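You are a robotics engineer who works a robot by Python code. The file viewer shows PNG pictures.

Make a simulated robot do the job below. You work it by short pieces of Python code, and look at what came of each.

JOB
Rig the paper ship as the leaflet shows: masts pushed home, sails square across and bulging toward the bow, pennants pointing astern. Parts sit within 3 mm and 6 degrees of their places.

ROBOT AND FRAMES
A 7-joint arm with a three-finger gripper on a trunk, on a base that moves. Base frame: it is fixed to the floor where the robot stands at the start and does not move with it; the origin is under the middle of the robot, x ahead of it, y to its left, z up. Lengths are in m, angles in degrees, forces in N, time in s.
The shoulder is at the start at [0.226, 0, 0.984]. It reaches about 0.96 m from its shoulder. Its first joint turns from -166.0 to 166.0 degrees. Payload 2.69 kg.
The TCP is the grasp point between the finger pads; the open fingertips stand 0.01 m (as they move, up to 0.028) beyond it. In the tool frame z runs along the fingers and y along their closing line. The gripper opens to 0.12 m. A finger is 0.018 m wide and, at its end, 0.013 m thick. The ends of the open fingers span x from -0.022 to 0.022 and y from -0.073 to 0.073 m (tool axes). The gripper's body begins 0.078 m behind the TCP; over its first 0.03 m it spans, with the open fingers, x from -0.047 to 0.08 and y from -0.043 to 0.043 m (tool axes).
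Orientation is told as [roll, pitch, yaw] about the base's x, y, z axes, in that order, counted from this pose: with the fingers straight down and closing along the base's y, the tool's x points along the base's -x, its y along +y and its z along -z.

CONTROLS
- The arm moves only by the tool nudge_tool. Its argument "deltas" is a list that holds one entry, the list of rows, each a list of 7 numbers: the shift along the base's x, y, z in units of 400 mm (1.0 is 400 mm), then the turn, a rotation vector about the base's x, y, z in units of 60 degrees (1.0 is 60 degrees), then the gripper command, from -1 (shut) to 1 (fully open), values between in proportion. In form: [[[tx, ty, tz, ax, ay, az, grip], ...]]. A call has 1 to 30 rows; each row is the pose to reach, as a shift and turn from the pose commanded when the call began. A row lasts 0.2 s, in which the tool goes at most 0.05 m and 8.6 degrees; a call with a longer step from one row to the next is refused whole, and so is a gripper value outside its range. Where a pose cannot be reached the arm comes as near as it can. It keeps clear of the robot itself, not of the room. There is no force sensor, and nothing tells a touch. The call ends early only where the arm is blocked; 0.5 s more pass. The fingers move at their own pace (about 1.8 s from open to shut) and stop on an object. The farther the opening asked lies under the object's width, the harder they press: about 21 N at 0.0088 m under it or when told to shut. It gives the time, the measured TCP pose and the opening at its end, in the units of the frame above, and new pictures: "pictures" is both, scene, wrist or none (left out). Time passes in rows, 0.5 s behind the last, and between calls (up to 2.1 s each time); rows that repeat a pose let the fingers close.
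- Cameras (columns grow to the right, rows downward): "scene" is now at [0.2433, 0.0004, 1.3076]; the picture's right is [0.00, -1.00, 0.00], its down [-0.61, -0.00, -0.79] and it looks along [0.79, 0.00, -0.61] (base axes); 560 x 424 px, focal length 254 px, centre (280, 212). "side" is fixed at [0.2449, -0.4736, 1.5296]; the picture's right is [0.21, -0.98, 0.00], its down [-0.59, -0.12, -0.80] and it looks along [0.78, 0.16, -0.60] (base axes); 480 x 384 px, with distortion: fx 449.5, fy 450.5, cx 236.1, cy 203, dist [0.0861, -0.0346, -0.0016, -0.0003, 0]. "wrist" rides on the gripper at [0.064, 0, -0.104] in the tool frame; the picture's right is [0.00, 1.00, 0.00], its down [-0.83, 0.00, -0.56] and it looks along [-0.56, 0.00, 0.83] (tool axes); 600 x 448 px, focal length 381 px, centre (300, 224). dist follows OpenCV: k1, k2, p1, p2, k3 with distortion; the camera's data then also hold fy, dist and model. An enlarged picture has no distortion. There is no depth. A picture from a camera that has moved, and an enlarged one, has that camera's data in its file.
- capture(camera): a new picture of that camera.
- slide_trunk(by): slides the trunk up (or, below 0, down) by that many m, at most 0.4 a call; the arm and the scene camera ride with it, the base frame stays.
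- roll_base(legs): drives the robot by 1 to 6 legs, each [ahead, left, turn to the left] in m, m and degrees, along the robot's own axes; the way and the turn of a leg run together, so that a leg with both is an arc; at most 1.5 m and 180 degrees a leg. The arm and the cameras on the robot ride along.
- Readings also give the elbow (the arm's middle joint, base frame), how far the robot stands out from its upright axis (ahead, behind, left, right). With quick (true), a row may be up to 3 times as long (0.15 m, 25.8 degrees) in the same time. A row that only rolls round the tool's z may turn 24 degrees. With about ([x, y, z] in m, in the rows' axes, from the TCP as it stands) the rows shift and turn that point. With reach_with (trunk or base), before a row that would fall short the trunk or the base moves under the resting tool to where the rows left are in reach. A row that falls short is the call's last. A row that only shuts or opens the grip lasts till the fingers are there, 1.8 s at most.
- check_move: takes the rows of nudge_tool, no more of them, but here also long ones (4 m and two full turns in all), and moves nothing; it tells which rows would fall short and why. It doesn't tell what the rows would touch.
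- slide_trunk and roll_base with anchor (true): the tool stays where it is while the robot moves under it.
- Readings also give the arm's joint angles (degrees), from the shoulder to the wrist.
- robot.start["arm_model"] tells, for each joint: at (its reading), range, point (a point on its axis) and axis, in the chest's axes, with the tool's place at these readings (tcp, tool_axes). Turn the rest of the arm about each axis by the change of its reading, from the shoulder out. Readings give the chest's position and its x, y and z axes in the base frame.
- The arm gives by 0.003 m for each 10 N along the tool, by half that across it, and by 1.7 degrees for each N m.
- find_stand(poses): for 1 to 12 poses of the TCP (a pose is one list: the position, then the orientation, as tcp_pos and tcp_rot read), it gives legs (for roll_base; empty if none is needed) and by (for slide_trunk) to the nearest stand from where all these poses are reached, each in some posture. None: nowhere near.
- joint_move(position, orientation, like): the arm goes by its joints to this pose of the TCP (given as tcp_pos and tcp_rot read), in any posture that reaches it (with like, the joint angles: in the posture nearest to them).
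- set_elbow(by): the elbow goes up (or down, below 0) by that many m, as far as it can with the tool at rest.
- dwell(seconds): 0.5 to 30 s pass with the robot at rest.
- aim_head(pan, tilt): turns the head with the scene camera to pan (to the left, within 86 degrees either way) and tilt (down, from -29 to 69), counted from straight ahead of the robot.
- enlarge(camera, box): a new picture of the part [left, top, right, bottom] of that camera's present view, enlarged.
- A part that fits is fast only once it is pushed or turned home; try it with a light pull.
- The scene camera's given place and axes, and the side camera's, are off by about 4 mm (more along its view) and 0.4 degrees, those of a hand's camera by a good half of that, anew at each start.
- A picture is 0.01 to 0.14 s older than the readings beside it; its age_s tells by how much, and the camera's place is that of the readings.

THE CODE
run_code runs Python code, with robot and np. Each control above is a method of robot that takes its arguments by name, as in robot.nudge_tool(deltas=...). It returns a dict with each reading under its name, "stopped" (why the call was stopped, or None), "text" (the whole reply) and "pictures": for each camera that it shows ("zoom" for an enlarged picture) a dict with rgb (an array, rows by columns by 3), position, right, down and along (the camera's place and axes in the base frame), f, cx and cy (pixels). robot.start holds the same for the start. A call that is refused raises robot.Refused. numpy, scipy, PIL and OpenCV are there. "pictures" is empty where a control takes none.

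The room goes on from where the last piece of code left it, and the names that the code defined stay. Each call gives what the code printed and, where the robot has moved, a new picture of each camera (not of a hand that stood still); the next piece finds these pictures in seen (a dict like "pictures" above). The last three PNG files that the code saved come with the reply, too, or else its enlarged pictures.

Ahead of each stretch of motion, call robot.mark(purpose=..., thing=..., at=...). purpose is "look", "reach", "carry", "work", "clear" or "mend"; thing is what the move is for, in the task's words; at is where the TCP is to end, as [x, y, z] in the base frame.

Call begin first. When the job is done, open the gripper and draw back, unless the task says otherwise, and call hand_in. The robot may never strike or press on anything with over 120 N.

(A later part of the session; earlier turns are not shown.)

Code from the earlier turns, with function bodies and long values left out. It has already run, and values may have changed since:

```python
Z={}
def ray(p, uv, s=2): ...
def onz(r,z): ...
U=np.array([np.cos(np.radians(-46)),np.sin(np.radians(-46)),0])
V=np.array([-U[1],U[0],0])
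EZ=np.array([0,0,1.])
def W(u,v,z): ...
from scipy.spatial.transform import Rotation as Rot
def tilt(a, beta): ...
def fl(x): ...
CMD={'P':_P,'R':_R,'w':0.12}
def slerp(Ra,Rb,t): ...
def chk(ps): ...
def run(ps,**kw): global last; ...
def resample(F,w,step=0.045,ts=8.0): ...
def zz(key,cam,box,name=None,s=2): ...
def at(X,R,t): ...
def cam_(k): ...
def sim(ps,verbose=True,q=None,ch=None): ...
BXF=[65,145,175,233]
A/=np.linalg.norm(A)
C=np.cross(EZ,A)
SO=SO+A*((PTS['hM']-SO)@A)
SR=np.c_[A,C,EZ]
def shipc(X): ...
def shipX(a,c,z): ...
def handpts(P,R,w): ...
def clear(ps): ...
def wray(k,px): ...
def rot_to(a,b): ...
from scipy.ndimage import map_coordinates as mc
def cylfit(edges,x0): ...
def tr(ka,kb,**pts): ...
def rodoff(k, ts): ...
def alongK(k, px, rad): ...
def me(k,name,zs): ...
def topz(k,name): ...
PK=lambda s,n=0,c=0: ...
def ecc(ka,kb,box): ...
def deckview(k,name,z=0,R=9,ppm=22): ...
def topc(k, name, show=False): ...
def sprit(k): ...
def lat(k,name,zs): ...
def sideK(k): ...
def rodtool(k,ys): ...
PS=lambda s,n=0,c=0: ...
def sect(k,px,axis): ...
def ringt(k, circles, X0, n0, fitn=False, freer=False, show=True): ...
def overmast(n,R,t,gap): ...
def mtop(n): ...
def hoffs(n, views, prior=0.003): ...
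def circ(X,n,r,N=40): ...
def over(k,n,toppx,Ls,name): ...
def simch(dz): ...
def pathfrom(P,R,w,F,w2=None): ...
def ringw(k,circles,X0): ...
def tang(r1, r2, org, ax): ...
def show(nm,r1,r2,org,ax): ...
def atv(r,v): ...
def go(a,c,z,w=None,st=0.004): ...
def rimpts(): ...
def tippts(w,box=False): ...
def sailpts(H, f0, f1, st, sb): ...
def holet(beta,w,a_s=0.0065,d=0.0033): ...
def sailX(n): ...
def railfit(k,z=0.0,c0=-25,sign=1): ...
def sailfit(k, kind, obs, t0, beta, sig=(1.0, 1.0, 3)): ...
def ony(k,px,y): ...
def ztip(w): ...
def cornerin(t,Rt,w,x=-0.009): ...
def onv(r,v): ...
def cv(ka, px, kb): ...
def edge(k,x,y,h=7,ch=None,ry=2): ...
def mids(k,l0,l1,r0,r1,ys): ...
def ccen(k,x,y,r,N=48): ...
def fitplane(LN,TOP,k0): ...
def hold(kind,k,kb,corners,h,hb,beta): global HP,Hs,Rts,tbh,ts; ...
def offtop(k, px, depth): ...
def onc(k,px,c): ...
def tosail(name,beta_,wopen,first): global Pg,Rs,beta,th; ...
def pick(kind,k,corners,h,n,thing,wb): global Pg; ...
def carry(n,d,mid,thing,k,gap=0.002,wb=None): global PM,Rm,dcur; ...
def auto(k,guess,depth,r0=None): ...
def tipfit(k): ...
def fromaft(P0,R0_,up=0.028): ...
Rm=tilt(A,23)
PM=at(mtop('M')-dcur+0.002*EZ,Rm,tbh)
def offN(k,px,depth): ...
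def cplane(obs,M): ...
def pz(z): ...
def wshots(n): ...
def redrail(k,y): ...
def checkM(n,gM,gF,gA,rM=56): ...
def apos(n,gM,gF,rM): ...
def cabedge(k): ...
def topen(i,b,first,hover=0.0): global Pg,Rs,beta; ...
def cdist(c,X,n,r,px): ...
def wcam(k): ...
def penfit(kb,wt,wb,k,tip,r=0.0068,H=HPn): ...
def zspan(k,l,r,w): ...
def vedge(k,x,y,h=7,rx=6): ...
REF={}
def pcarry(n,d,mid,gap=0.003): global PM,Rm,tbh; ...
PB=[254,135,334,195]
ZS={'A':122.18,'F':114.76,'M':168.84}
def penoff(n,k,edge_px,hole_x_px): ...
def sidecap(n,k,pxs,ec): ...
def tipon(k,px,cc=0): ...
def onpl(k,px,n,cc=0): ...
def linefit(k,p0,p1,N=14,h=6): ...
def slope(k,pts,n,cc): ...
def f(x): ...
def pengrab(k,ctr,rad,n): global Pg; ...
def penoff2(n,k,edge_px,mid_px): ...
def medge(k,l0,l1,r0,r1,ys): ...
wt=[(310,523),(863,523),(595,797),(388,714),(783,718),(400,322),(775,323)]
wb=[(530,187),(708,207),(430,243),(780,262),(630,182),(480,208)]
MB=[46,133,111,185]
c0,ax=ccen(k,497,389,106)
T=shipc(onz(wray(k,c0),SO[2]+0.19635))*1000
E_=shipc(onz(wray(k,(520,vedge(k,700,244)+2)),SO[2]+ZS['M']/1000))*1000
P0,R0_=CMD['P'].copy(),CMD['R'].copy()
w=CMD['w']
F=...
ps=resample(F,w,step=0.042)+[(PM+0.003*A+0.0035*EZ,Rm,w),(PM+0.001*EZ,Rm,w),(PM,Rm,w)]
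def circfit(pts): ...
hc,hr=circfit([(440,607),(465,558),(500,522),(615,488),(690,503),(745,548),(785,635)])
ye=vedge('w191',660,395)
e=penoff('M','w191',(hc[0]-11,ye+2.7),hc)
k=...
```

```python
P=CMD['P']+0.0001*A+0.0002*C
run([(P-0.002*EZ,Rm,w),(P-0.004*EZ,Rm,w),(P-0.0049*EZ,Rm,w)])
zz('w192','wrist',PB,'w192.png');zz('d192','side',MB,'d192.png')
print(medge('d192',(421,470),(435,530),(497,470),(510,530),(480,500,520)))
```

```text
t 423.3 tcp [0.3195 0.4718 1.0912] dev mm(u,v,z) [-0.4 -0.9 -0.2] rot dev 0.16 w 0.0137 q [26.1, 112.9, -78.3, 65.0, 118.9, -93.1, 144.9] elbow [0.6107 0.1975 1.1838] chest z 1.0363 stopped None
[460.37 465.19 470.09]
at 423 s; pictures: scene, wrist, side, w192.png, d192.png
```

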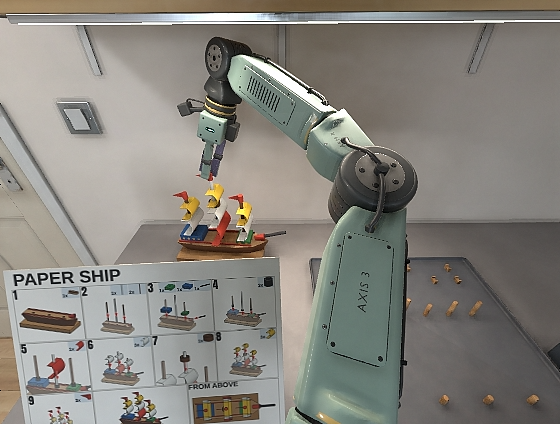

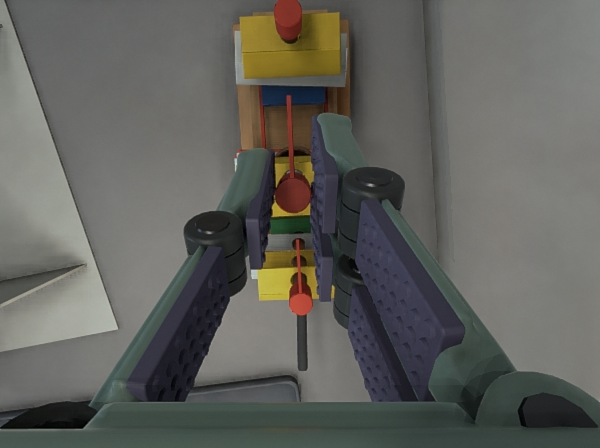

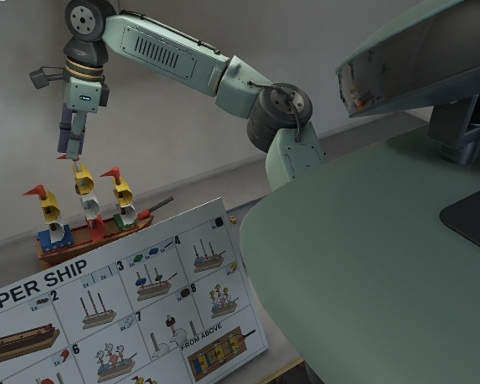

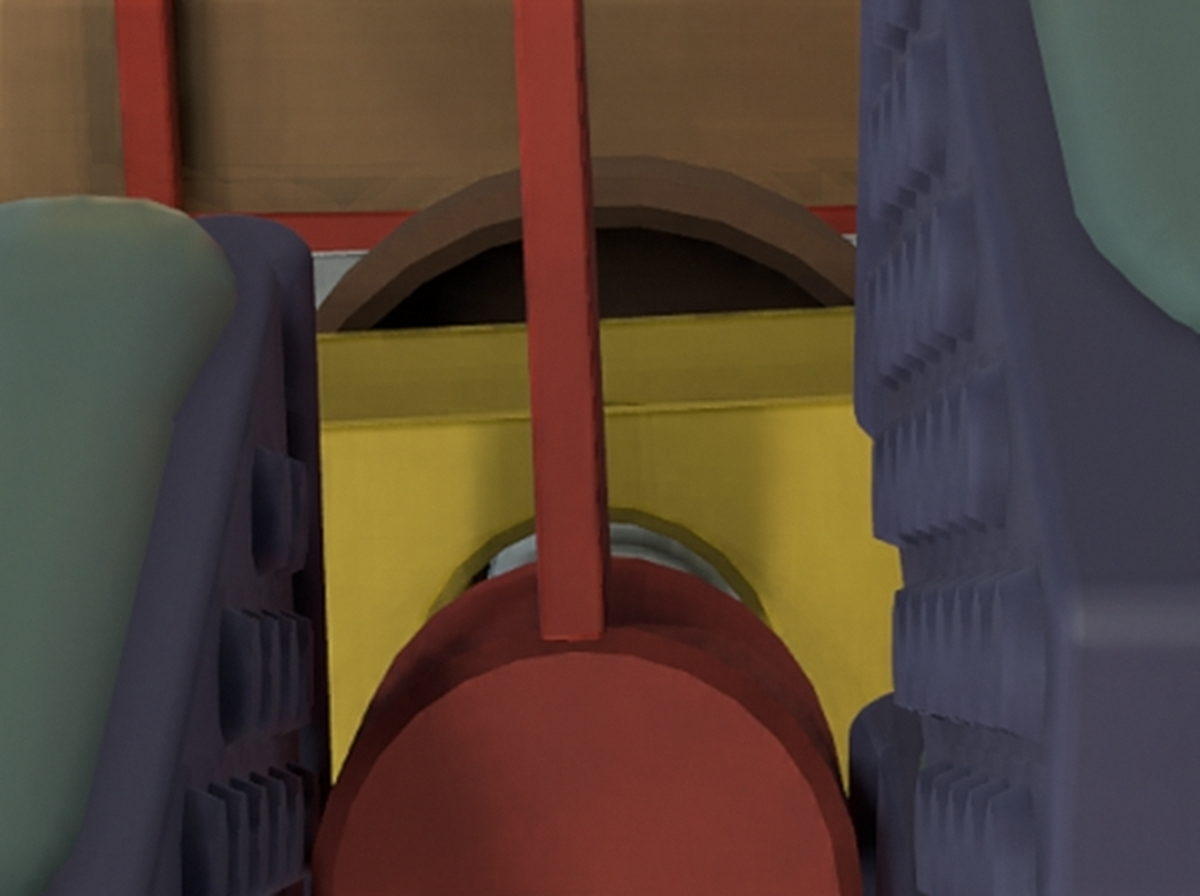

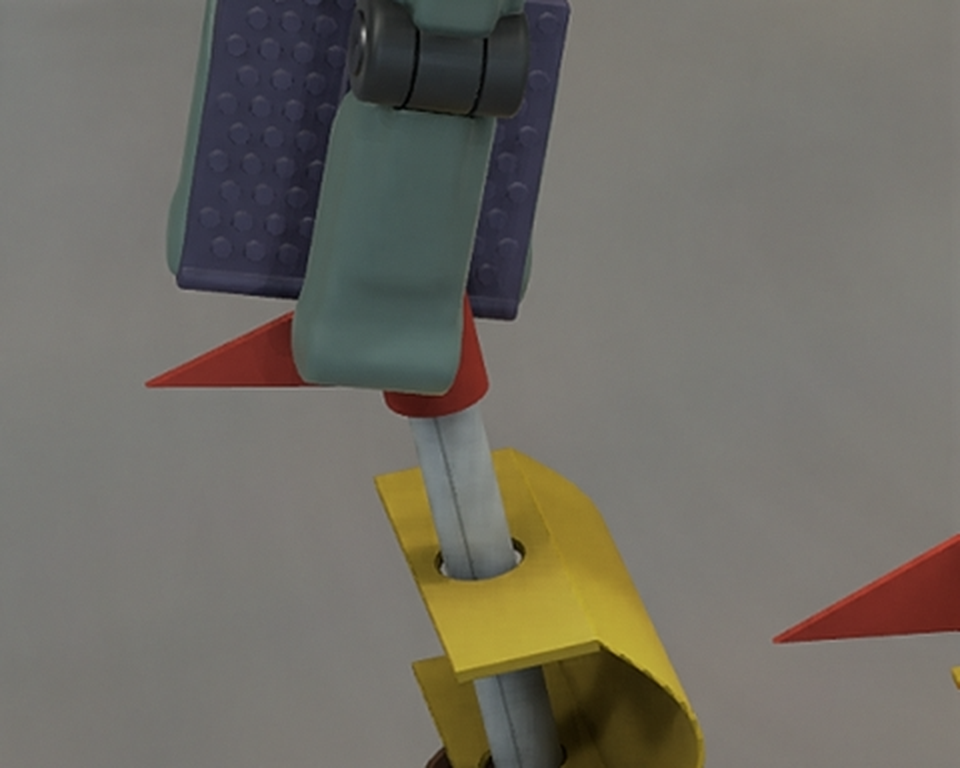

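```python
x=sidecap('M','d192',[(386,400),(399,413),(424,418),(453,414),(476,403),(489,386)],0.0)
if x[1]<-1.2:
    run([(CMD['P'],Rm,0.019)])
    zz('w193','wrist',[200,70,400,219],'w193.png');zz('d193','side',MB,'d193.png');zz('w193f','wrist',[150,0,450,224+0],'w193f.png')
    print(medge('d193',(421,470),(435,530),(497,470),(510,530),(520,)),medge('d190',(421,470),(435,530),(497,470),(510,530),(520,)))
```

```text
side: a off -0.31 gap -1.38 [-0.02 -0.12  0.06  0.09 -0.09 -0.06]
t 423.9 tcp [0.3195 0.4718 1.0912] dev mm(u,v,z) [-0.4 -0.9 -0.2] rot dev 0.16 w 0.0184 q [26.1, 112.9, -78.3, 65.0, 118.9, -93.1, 144.9] elbow [0.6107 0.1975 1.1838] chest z 1.0363 stopped None
[469.96] [469.99]
at 424 s; pictures: scene, wrist, side, w193.png, d193.png, w193f.png
```

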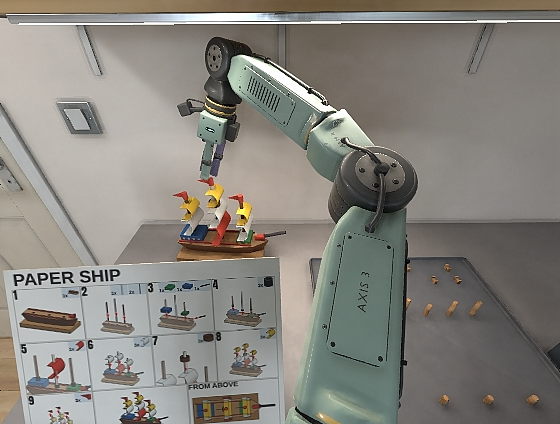

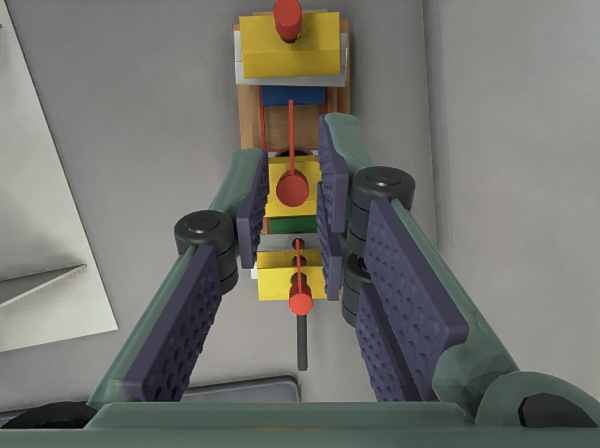

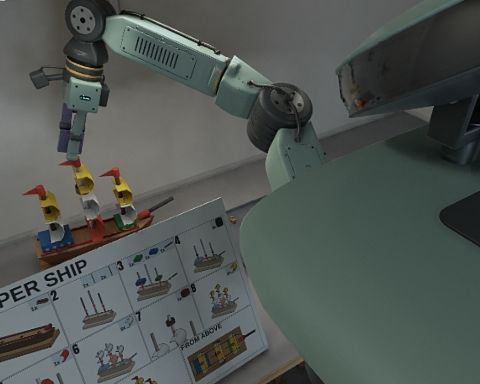

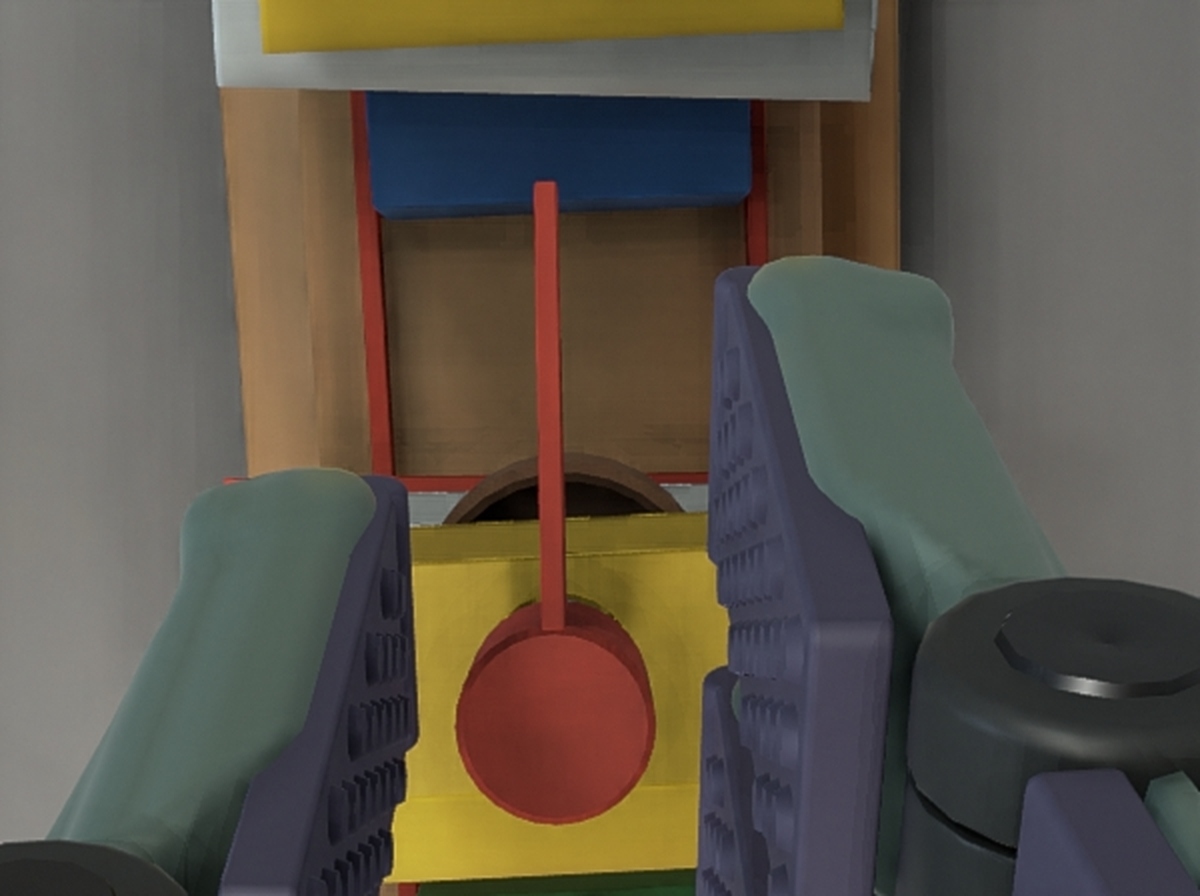

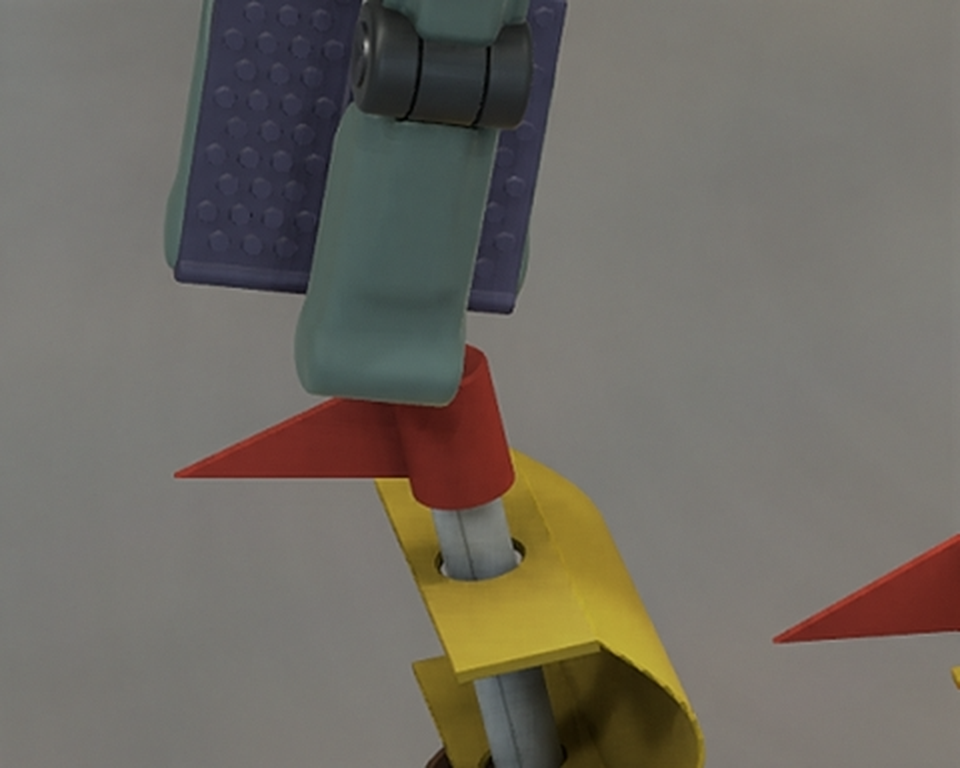

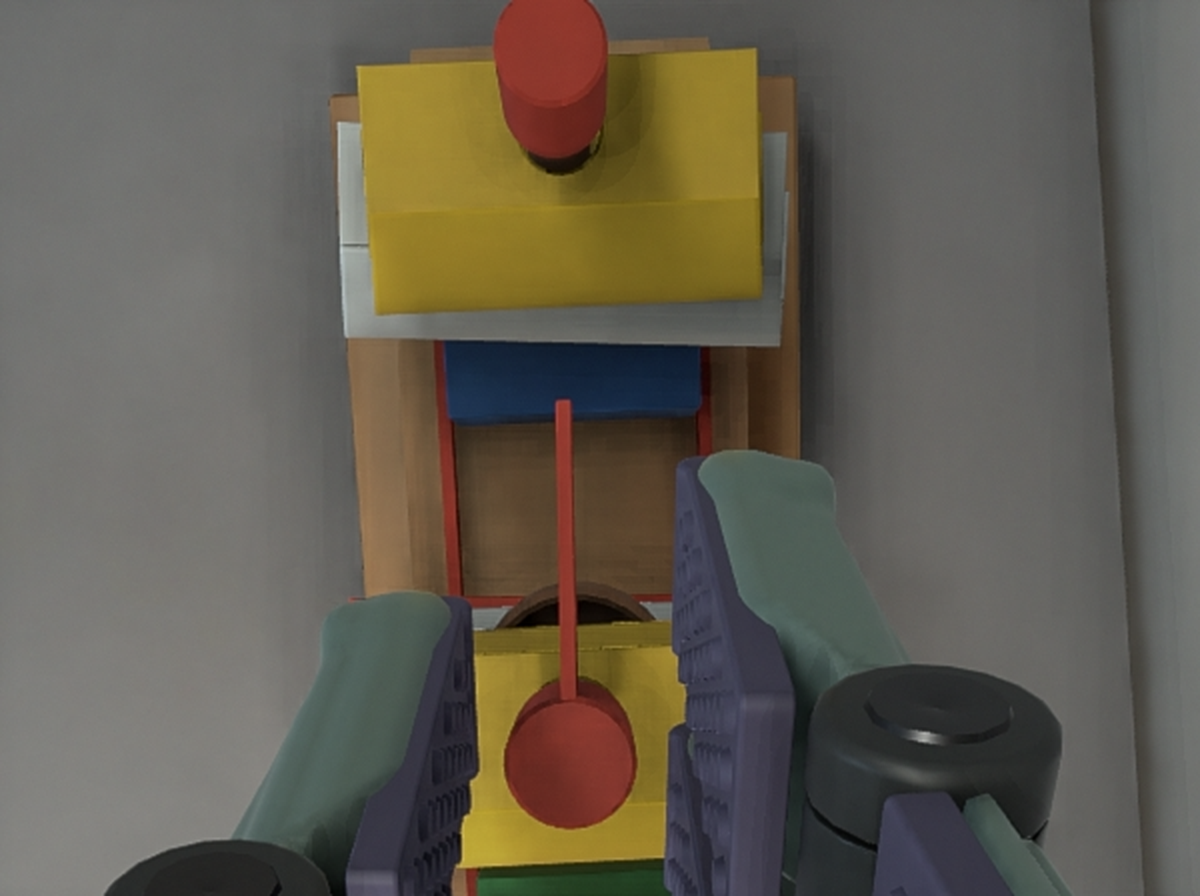

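```python
k='d193';up=slope(k,linefit(k,(190,467),(320,404)),'M',0.75);lo=slope(k,linefit(k,(200,477),(365,477)),'M',-0.75);print('droop',(up[0]+lo[0])/2,slope(k,linefit(k,(492,380),(511,465)),'M',0))
sidecap('M','d193',[(412,493),(425,505),(450,510),(479,506),(502,495),(514,478)],0.0)
zz('w193b','wrist',[254,160,334,220],'w193b.png')
hc,hr=circfit([(430,615),(465,567),(500,535),(620,508),(690,528),(735,565),(768,620)]);print(hc,hr)
ye=vedge('w192',660,410);e=penoff('M','w192',(hc[0]-11,ye+2.7),hc)
```

```text
droop -0.28634309165825833 (np.float64(90.33616962571088), array([ 6.9583, -0.    , -8.2393]))
side: a off 0.14 gap -16.21 [ 0.03 -0.13  0.01  0.08 -0.02 -0.08]
[599.3293 689.3672] 183.47197992853592
wrist: cap off (a,c) [ 0.02 -0.07] cap z 195.1
at 424 s; pictures: a.png, w193b.png
```

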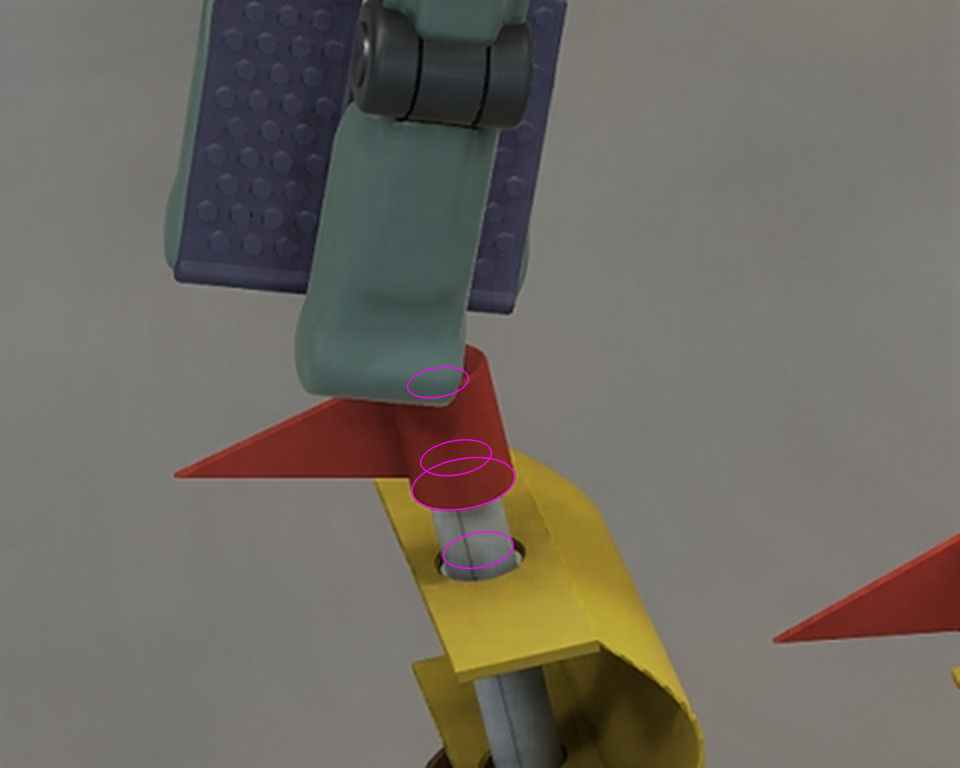

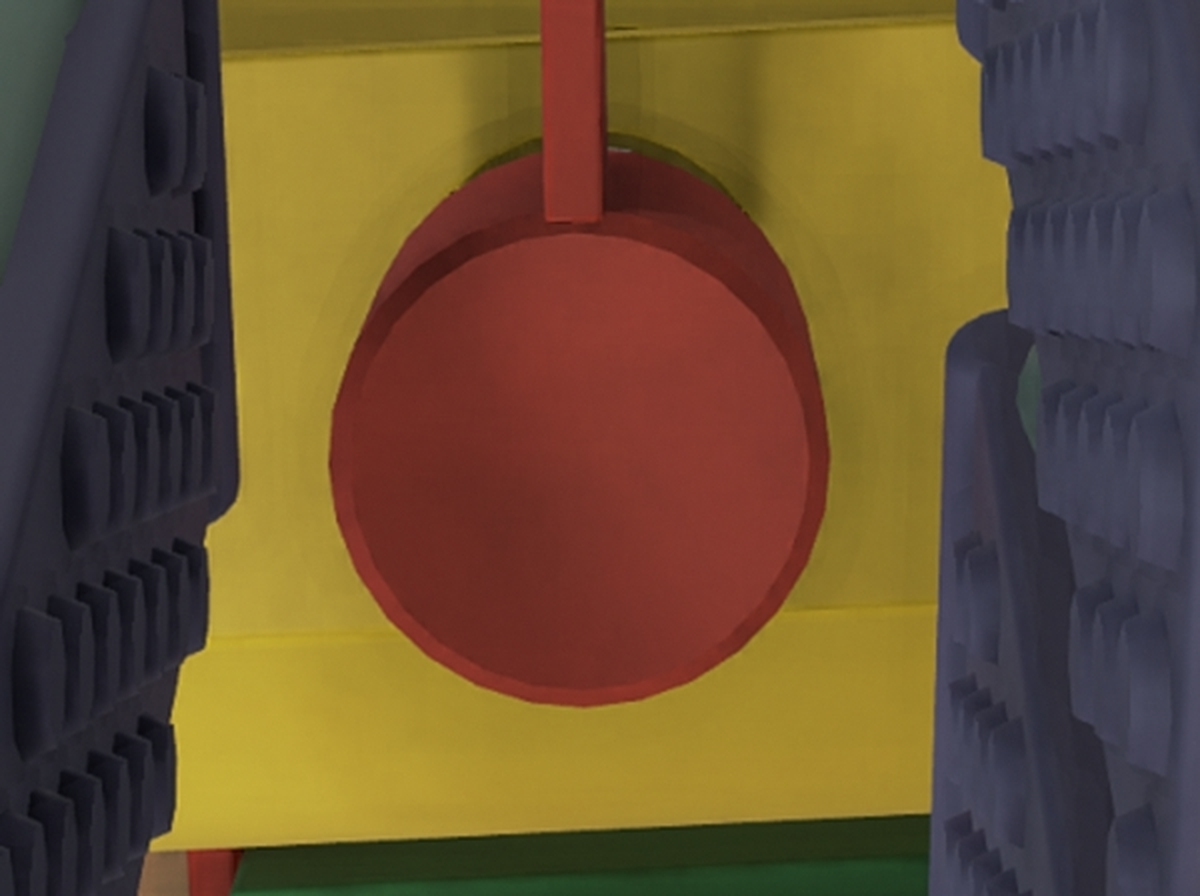

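```python
zz('f194','side',BXF);print(tipfit('f194'))
zz('b194','side',[125,180,185,228],'b194.png')
c=cam_('s3t2');X1,X2=onz(ray(c,(184,252)),0.821),onz(ray(c,(511,252)),0.821);print('length',np.linalg.norm(X1-X2))
for k in Z:
    if k[0]=='d' and Z[k].get('cam')=='side' and abs(Z[k]['f']-1971)<2:
        try:
            t_=tipfit(k)
            if 15<t_[0]<30 and 185<t_[2]<200:print(k,t_,end='; ')
        except Exception:pass
```

```text
[ 23.34  32.97 191.83]
length 0.09177315538468288
d78 [ 24.35  35.14 191.05]; d79 [ 24.35  35.17 191.03]; d80 [ 24.32  35.05 191.06]; d81 [ 24.31  34.92 191.07]; d82 [ 24.3   34.91 191.08]; dtmp [ 24.3   34.97 191.07]; d111 [ 24.15  34.75 191.16]; d112f [ 24.15  34.75 191.16]; d138 [ 23.84  34.08 191.46]; d139 [ 23.84  34.06 191.48]; d140 [ 23.82  34.04 191.51];
at 424 s; pictures: b194.png
```

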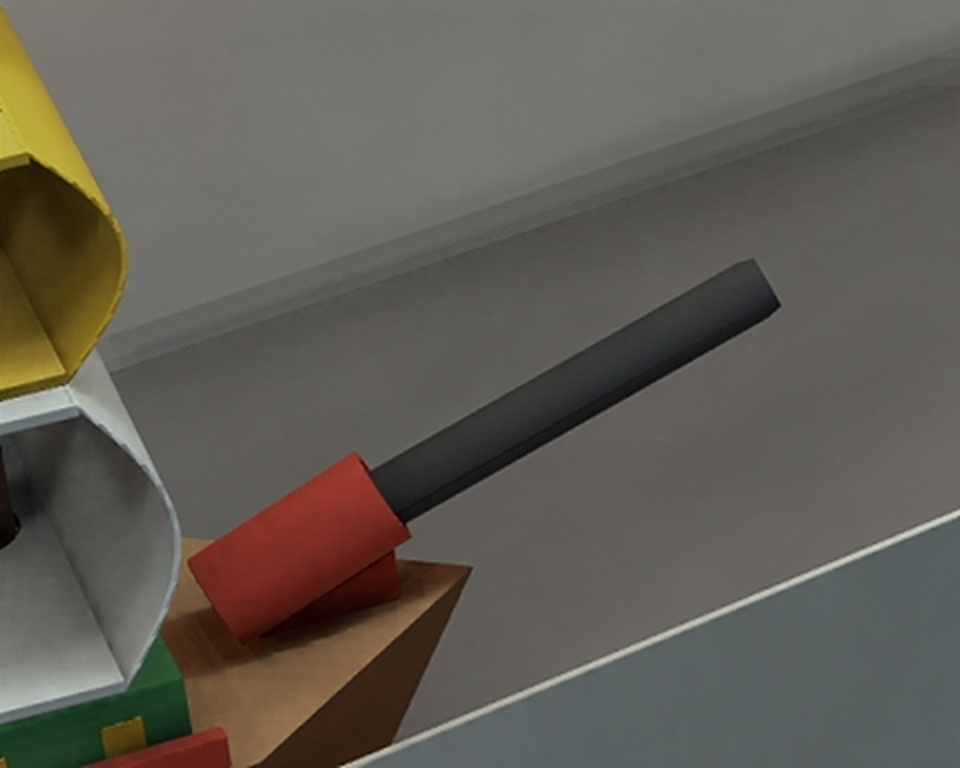

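```python
def lf2(k,p0,p1,N=14,h=7,red=True):
    im=Z[k]['rgb'].astype('f4');q=im[...,0]-im[...,1] if red else im.mean(2);p0,p1=np.array(p0,float),np.array(p1,float);t=(p1-p0)/np.linalg.norm(p1-p0);nn=np.array([-t[1],t[0]]);out=[]
    for s in np.linspace(0,1,N):
        ss=np.arange(-h,h,0.1);P_=p0+(p1-p0)*s+ss[:,None]*nn
        v=np.mean([mc(q,[(P_[:,1]+o*t[1])/2-.5,(P_[:,0]+o*t[0])/2-.5],order=1) for o in (-3,0,3)],0);g=np.abs(np.gradient(v));w_=np.maximum(g-0.4*g.max(),0);out.append(p0+(p1-p0)*s+(w_@ss/w_.sum())*nn)
    return np.array(out)
def onc2(k,px):
    o,d=ray(cam_(k),px);return shipc(o+d*((0-shipc(o)[1])/(d@C)))*1000
def axis(k,u0,u1,l0,l1,red):
    L=[np.polyfit(*np.array([onc2(k,p) for p in lf2(k,a,b,red=red)])[:,[0,2]].T,1) for a,b in ((u0,u1),(l0,l1))];m=np.mean(L,0);print([round(float(np.degrees(np.arctan(l[0]))),2) for l in L]);return m
k='b194';ms=axis(k,(205,549),(345,461),(300,606),(398,545),True);mb=axis(k,(385,465),(725,270),(425,512),(760,318),False)
for a in (106,128,150,191):print(a,np.round([np.polyval(ms,a),np.polyval(mb,a),np.polyval(mb,a)-np.polyval(ms,a)],2))
print('socket ends',onc2(k,(217,601)),onc2(k,(384,496)),'tip',onc2(k,(766,282)))
```

```text
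[22.1, 21.48]
[17.82, 17.78]
106 [8.25 9.12 0.87]
128 [17.04 16.18 -0.86]
150 [25.84 23.25 -2.59]
191 [42.23 36.41 -5.81]
socket ends [103.3154   0.       7.1035] [130.0313   0.      17.4561] tip [191.4028  -0.      36.7123]
at 424 s; pictures: none, as the robot has not moved
```

```python
from scipy.spatial import cKDTree
ob=[shipX(a,c_,z) for a in np.arange(62,99,4) for c_ in np.arange(-42,43,4) for z in np.arange(0,116,4)]+[shipX(a,c_,z) for a in np.arange(34,81,3) for c_ in (-7,0,7) for z in np.arange(115,154,3)]+[shipX(a,c_,z) for a in np.arange(100,134,3) for c_ in (-8,0,8) for z in np.arange(0,26,3)]
OT=cKDTree(ob)
def clr2(ps):
    P,R=CMD['P'],CMD['R'];m=9
    for P2,R2_,w2 in ps:
        for t in (0.25,0.5,0.75,1):m=min(m,OT.query(handpts(P+(P2-P)*t,slerp(R,R2_,t),w2))[0].min())
        P,R=P2,R2_
    print('clear of fore rig and socket %.1f mm'%(m*1000))
Rb_=tilt(A,20);tb=np.array([0,-0.0003,0.017]);dB=SR@np.array([0,-1.0,-2.0])/1000
XB=shipX(172,0,np.polyval(mb,172));PB_=at(XB-dB,Rb_,tb);P0,R0_=CMD['P'].copy(),CMD['R'].copy()
F=[(P0+0.006*EZ+0.004*A,R0_),(P0+0.006*EZ+0.06*A,R0_),(P0-0.015*EZ+0.14*A,Rb_),(PB_+0.10*EZ+0.008*A,Rb_),(PB_+0.03*EZ,Rb_)]
ps=[(F[0][0],R0_,0.024)]+resample(F,0.024,step=0.04)+[(PB_+z*EZ,Rb_,0.024) for z in (0.012,0.003,0)]
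sim(ps);clear(ps);clr2(ps);chk(ps);print([(np.round(shipc(p[0])*1000)).astype(int).tolist() for p in ps])
```

```text
sim: n 12 q [ 51.  95. -81.  86. 109. -86. 132.] elbow [0.7544 0.138  1.0704] min elbow z 1.070 leaf 0.144 err 0.0000 wrist top 1.318 margin 11
hand: leaflet 0.217 masts mm {'A': np.float64(87.6), 'M': np.float64(15.6), 'F': np.float64(54.1)} lowest z 0.8759
clear of fore rig and socket 17.1 mm
every row is in reach
[[5, 1, 237], [41, 1, 237], [77, 1, 233], [112, 1, 224], [145, 1, 211], [165, 1, 180], [185, 1, 150], [182, 1, 114], [178, 1, 78], [178, 1, 60], [178, 1, 51], [178, 1, 48]]
at 424 s; pictures: scene, wrist, side
```

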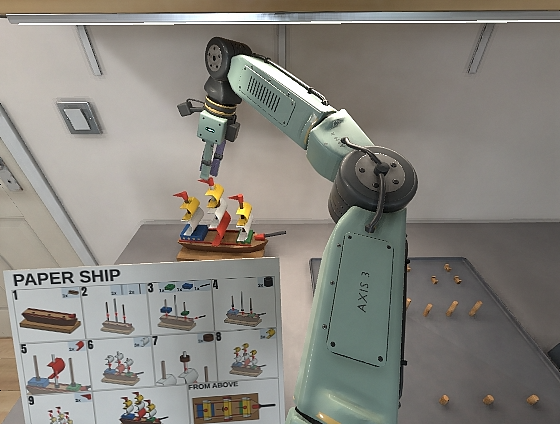

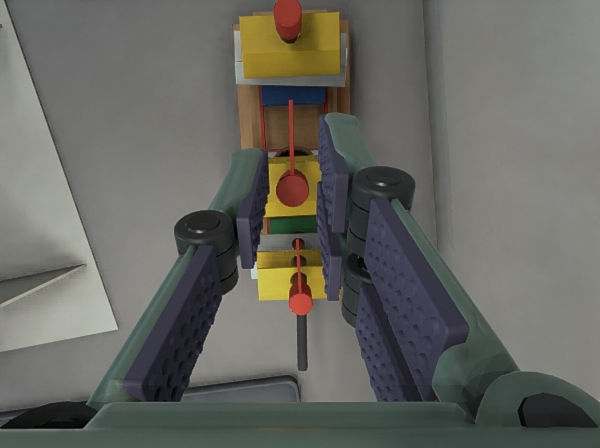

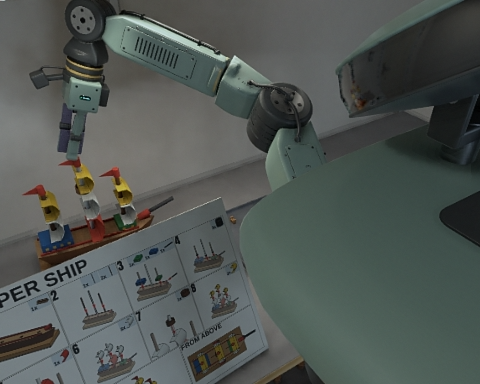

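```python
robot.mark(purpose='mend',thing='bowsprit',at=fl(PB_))
run(ps)
zz('w195','wrist',[200,70,400,219],'w195.png');zz('b195','side',[125,180,185,228],'b195.png');zz('d195','side',[15,140,160,256],'d195.png')
```

```text
t 426.8 tcp [0.4946 0.4535 0.9098] dev mm(u,v,z) [-1.1 -1.5  1. ] rot dev 0.60 w 0.0242 q [51.5, 97.0, -83.8, 86.5, 111.2, -83.3, 131.8] elbow [0.7556 0.1335 1.0854] chest z 1.0376 stopped None
at 427 s; pictures: scene, wrist, side, w195.png, b195.png, d195.png
```

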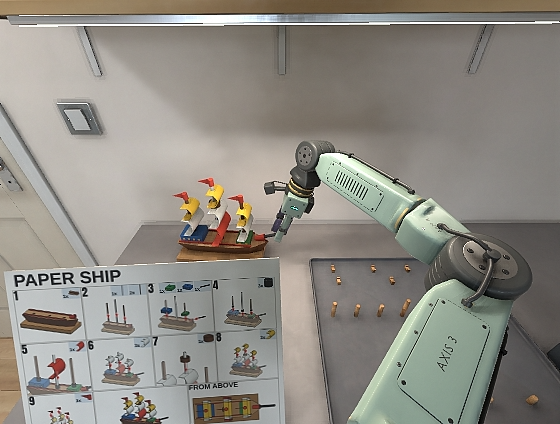

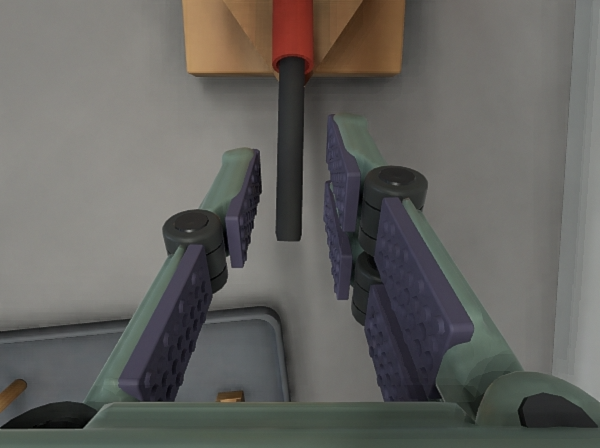

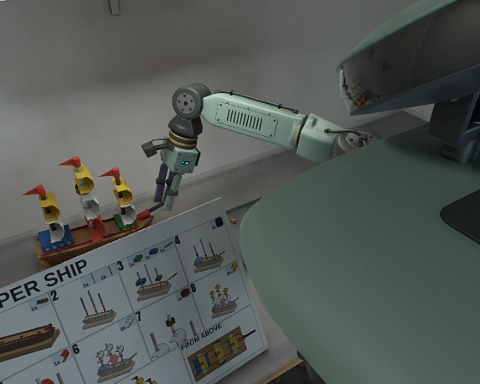

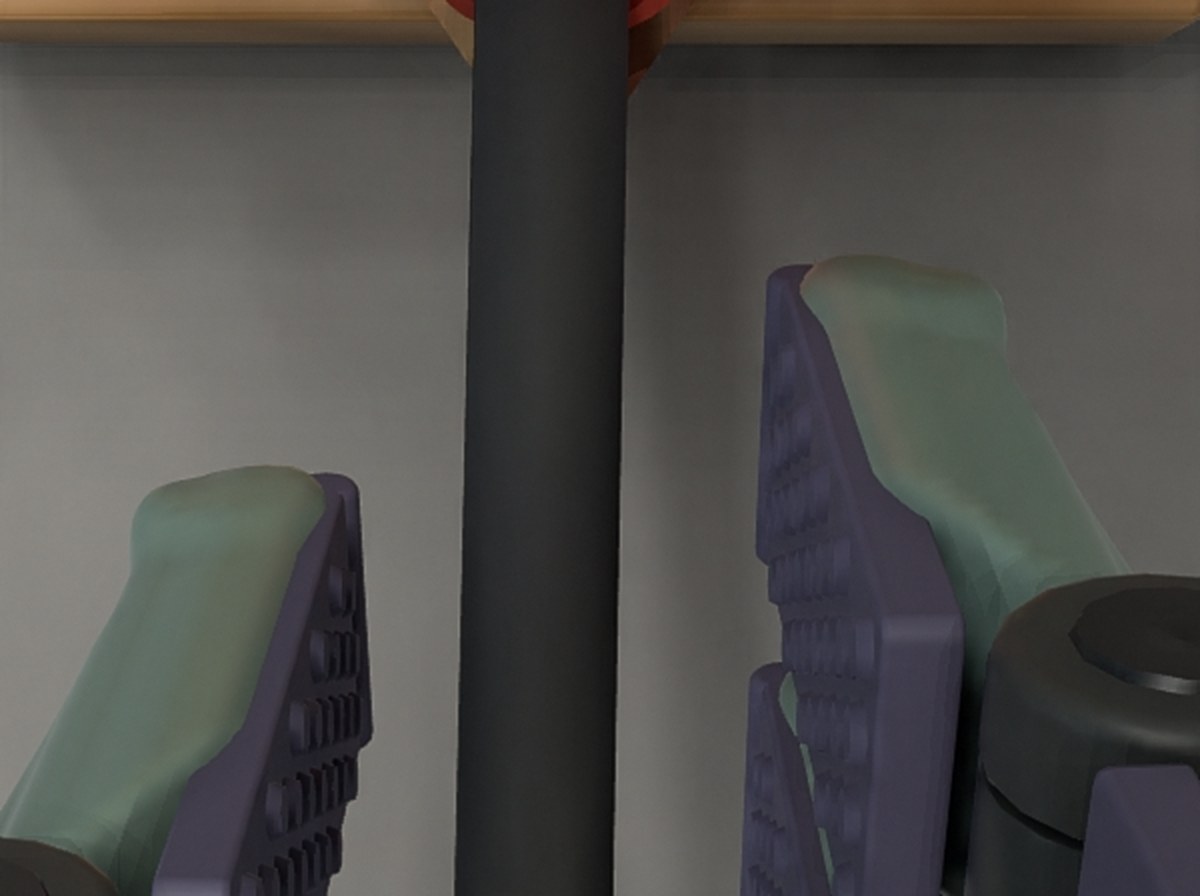

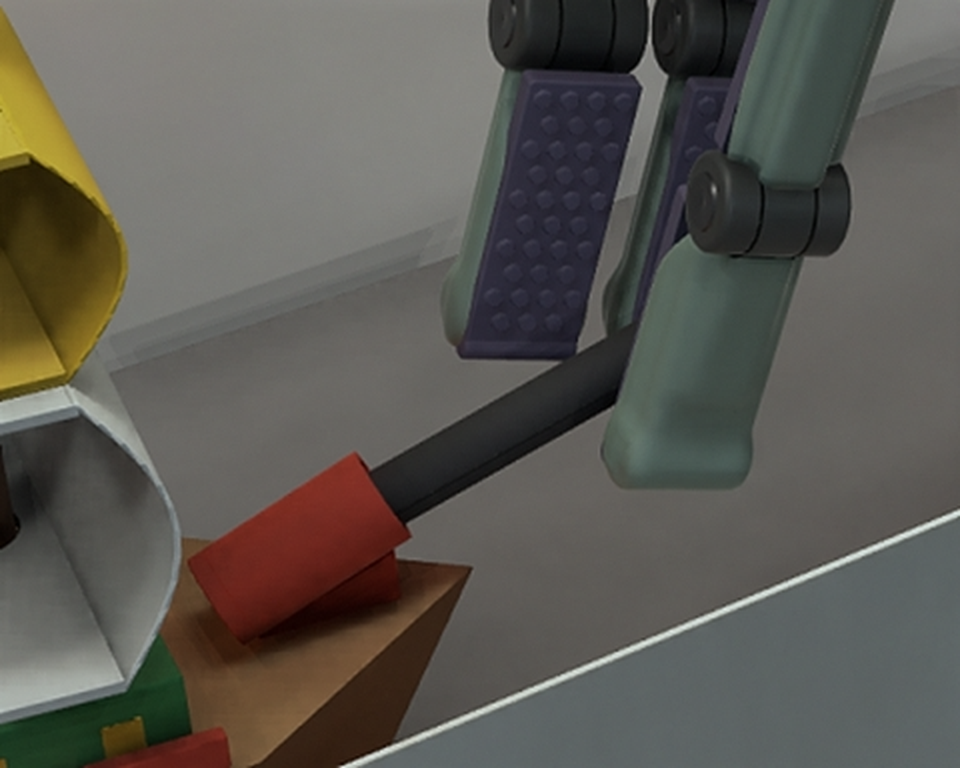

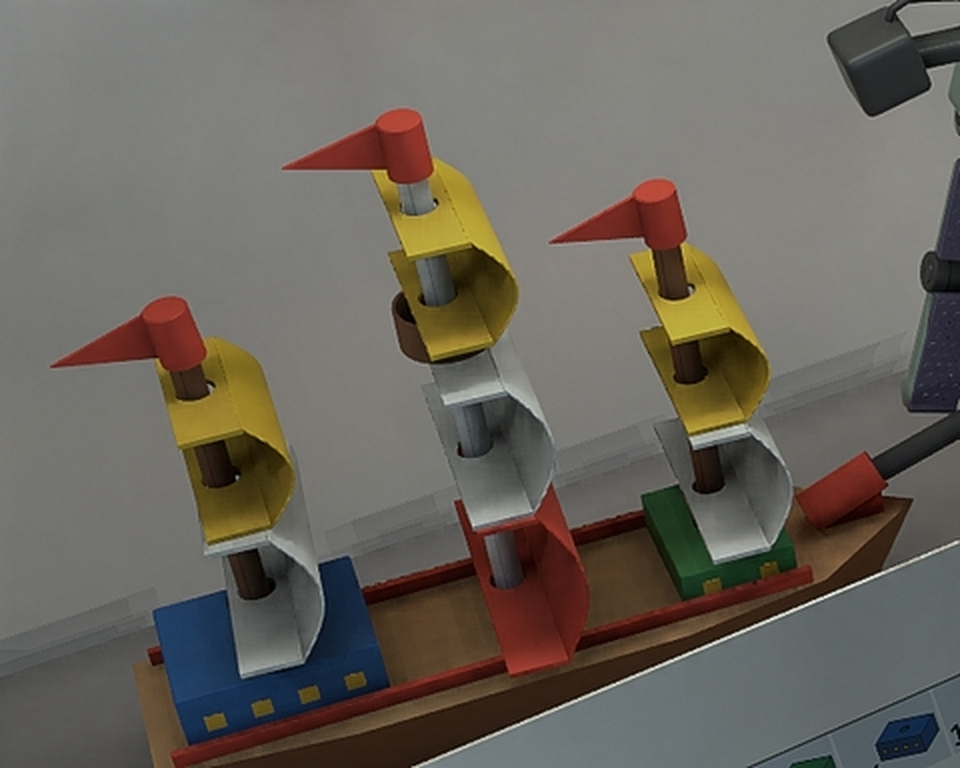

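```python
zz('w195f','wrist',[150,0,450,224]);zz('w195g','wrist',[150,60,450,284])
for k,px,z in (('w195f',(570,40),13),('w195f',(570,200),17),('w195f',(566,300),20),('w195g',(555,710),36.5),('w195f',(577,295),-45)):print(np.round(shipc(onz(wray(k,px),SO[2]+z/1000+0.001))*1000,2))
Pb0=CMD['P']-0.0011*C
run([(Pb0,Rb_,0.016),(Pb0,Rb_,0.0)])
zz('b196a','side',[125,180,185,228])
piv=shipX(128,0,16.2)-SR@np.array([0,-0.2,-1.0])/1000
def rotb(deg,push=0.0):
    Q=Rot.from_rotvec(-C*np.radians(deg)).as_matrix();ax_=A*np.cos(np.radians(22))+EZ*np.sin(np.radians(22))
    return (piv+Q@(Pb0-piv)-push/1000*ax_,Q@Rb_,0.0)
print(np.round(shipc(rotb(4)[0])*1000-shipc(Pb0)*1000,2))
run([rotb(2),rotb(4)])
zz('w196','wrist',[200,0,400,149],'w196.png');zz('b196','side',[125,180,185,228],'b196.png')
```

```text
[110.36   0.85  14.  ]
[124.77   0.86  18.  ]
[133.8    0.51  21.  ]
[190.65  -0.43  37.5 ]
[124.32   0.68 -44.  ]
t 427.5 tcp [0.4949 0.4532 0.9087] dev mm(u,v,z) [-0.7 -0.7 -0.1] rot dev 0.60 w 0.0093 q [51.7, 97.0, -83.8, 86.8, 111.1, -83.2, 132.0] elbow [0.7537 0.1361 1.0842] chest z 1.0376 stopped None
[-2.29  0.    3.4 ]
t 428.2 tcp [0.492  0.4543 0.9134] dev mm(u,v,z) [-1.3  0.2  1.2] rot dev 0.29 w 0.0093 q [49.8, 98.9, -84.6, 86.2, 110.1, -85.0, 133.1] elbow [0.7475 0.1424 1.0968] chest z 1.0376 stopped None
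at 428 s; pictures: scene, wrist, side, w196.png, b196.png
```

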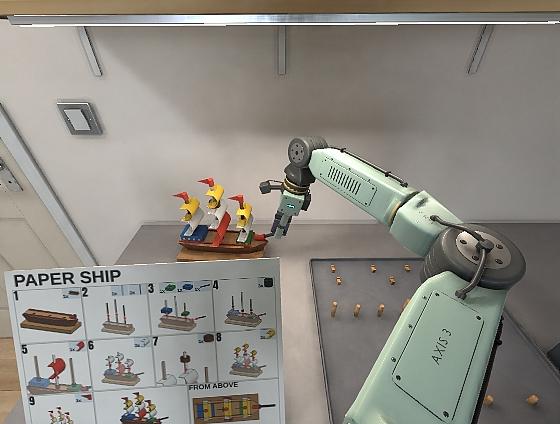

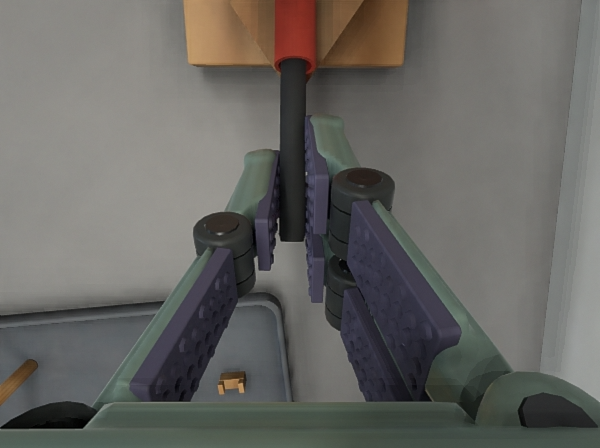

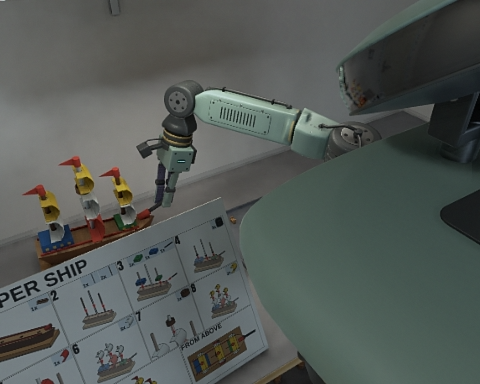

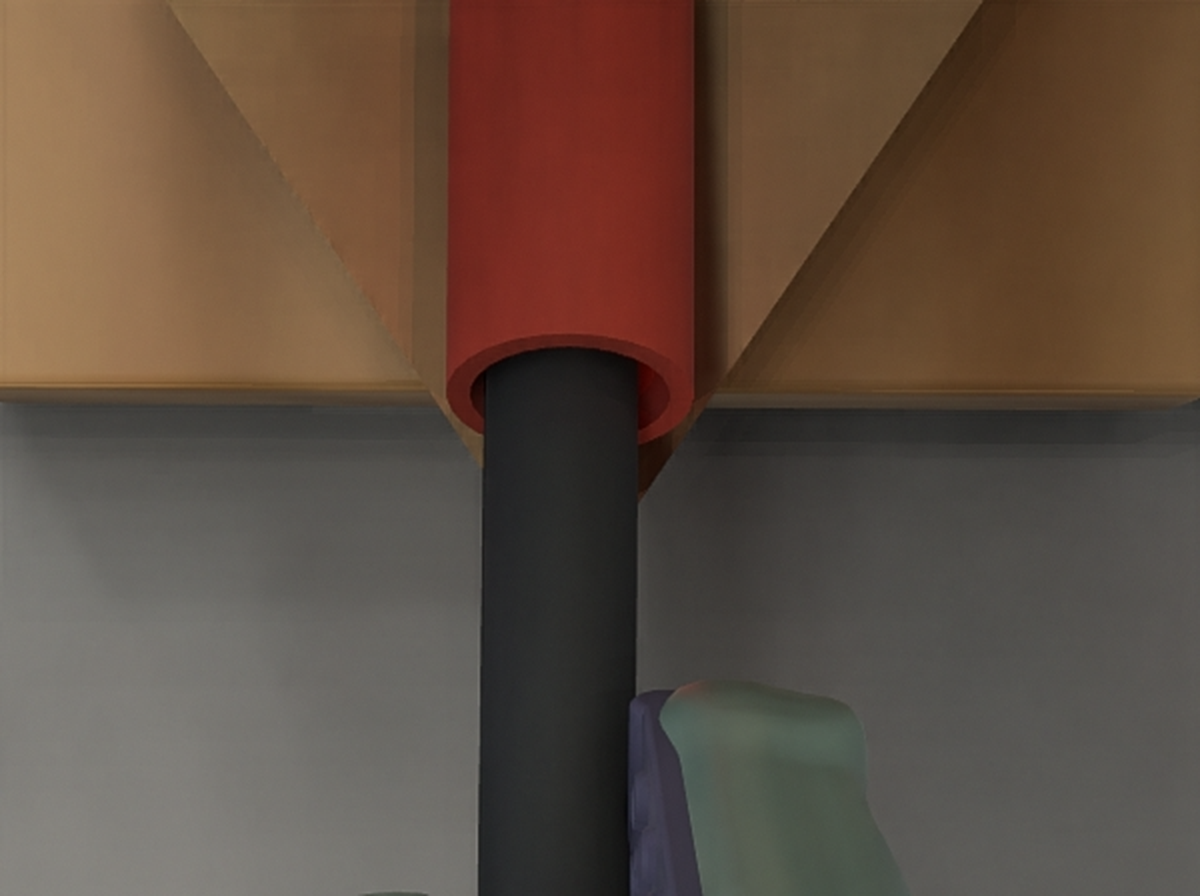

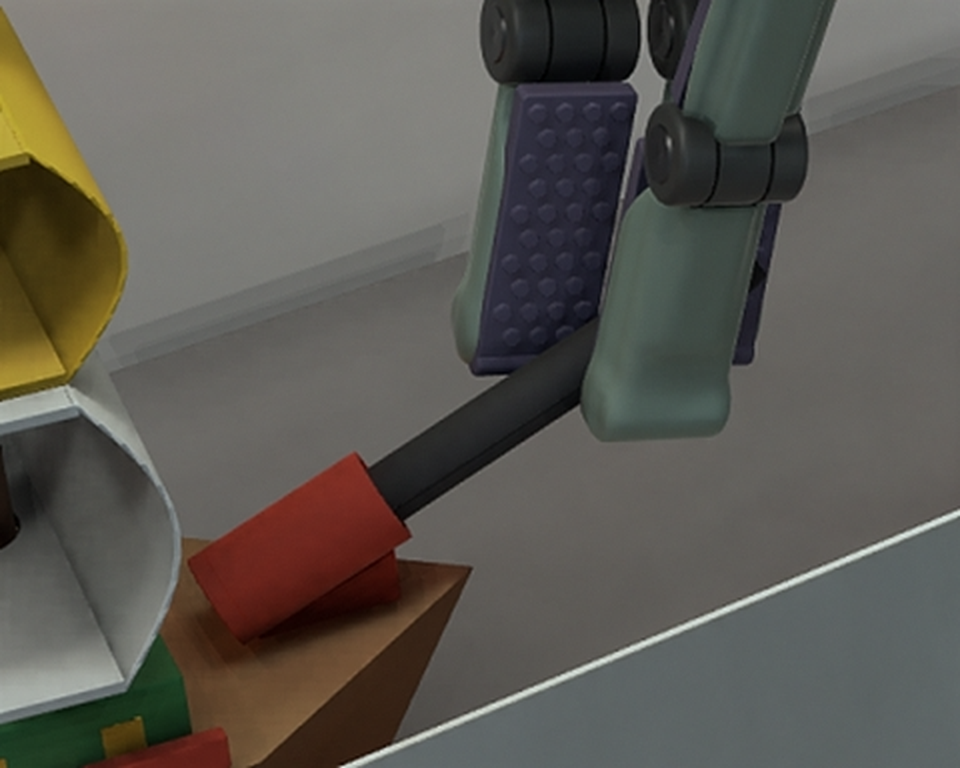

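```python
m2=axis('b196',(380,461),(470,401),(420,508),(570,409),False)
for a in (106,128,150,191):print(a,np.round(np.polyval(m2,a)-np.polyval(ms,a),2))
m1=axis('b196a',(385,465),(470,416),(425,512),(580,422),False);print([round(np.polyval(m1,a)-np.polyval(ms,a),2) for a in (106,128,150)])
```

```text
[22.82, 22.86]
106 -0.89
128 -0.42
150 0.05
191 0.93
[18.67, 18.7]
[np.float64(0.44), np.float64(-0.92), np.float64(-2.27)]
at 428 s; pictures: none, as the robot has not moved
```

```python
perp=-A*np.sin(np.radians(22))+EZ*np.cos(np.radians(22))
def rb2(push,w=0.0):
    P,R,_=rotb(3.4,push);return (P-0.0005*perp+0.0003*C,R,w)
robot.mark(purpose='work',thing='bowsprit',at=fl(rb2(2.5)[0]))
run([rb2(0.8),rb2(2.5)])
zz('b197','side',[125,180,185,228],'b197.png')
m2=axis('b197',(380,463),(470,404),(420,510),(570,413),False);print([round(np.polyval(m2,a)-np.polyval(ms,a),2) for a in (106,128,150,191)])
zz('w197','wrist',[200,0,400,149],'w197.png')
```

```text
t 428.9 tcp [0.4916 0.4532 0.9107] dev mm(u,v,z) [ 0.  -1.4  0.4] rot dev 0.10 w 0.0093 q [50.1, 98.5, -84.5, 86.3, 110.1, -84.7, 133.0] elbow [0.7471 0.1417 1.0942] chest z 1.0377 stopped None
[22.11, 22.0]
[np.float64(-1.12), np.float64(-1.0), np.float64(-0.88), np.float64(-0.66)]
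at 429 s; pictures: scene, wrist, side, b197.png, w197.png
```

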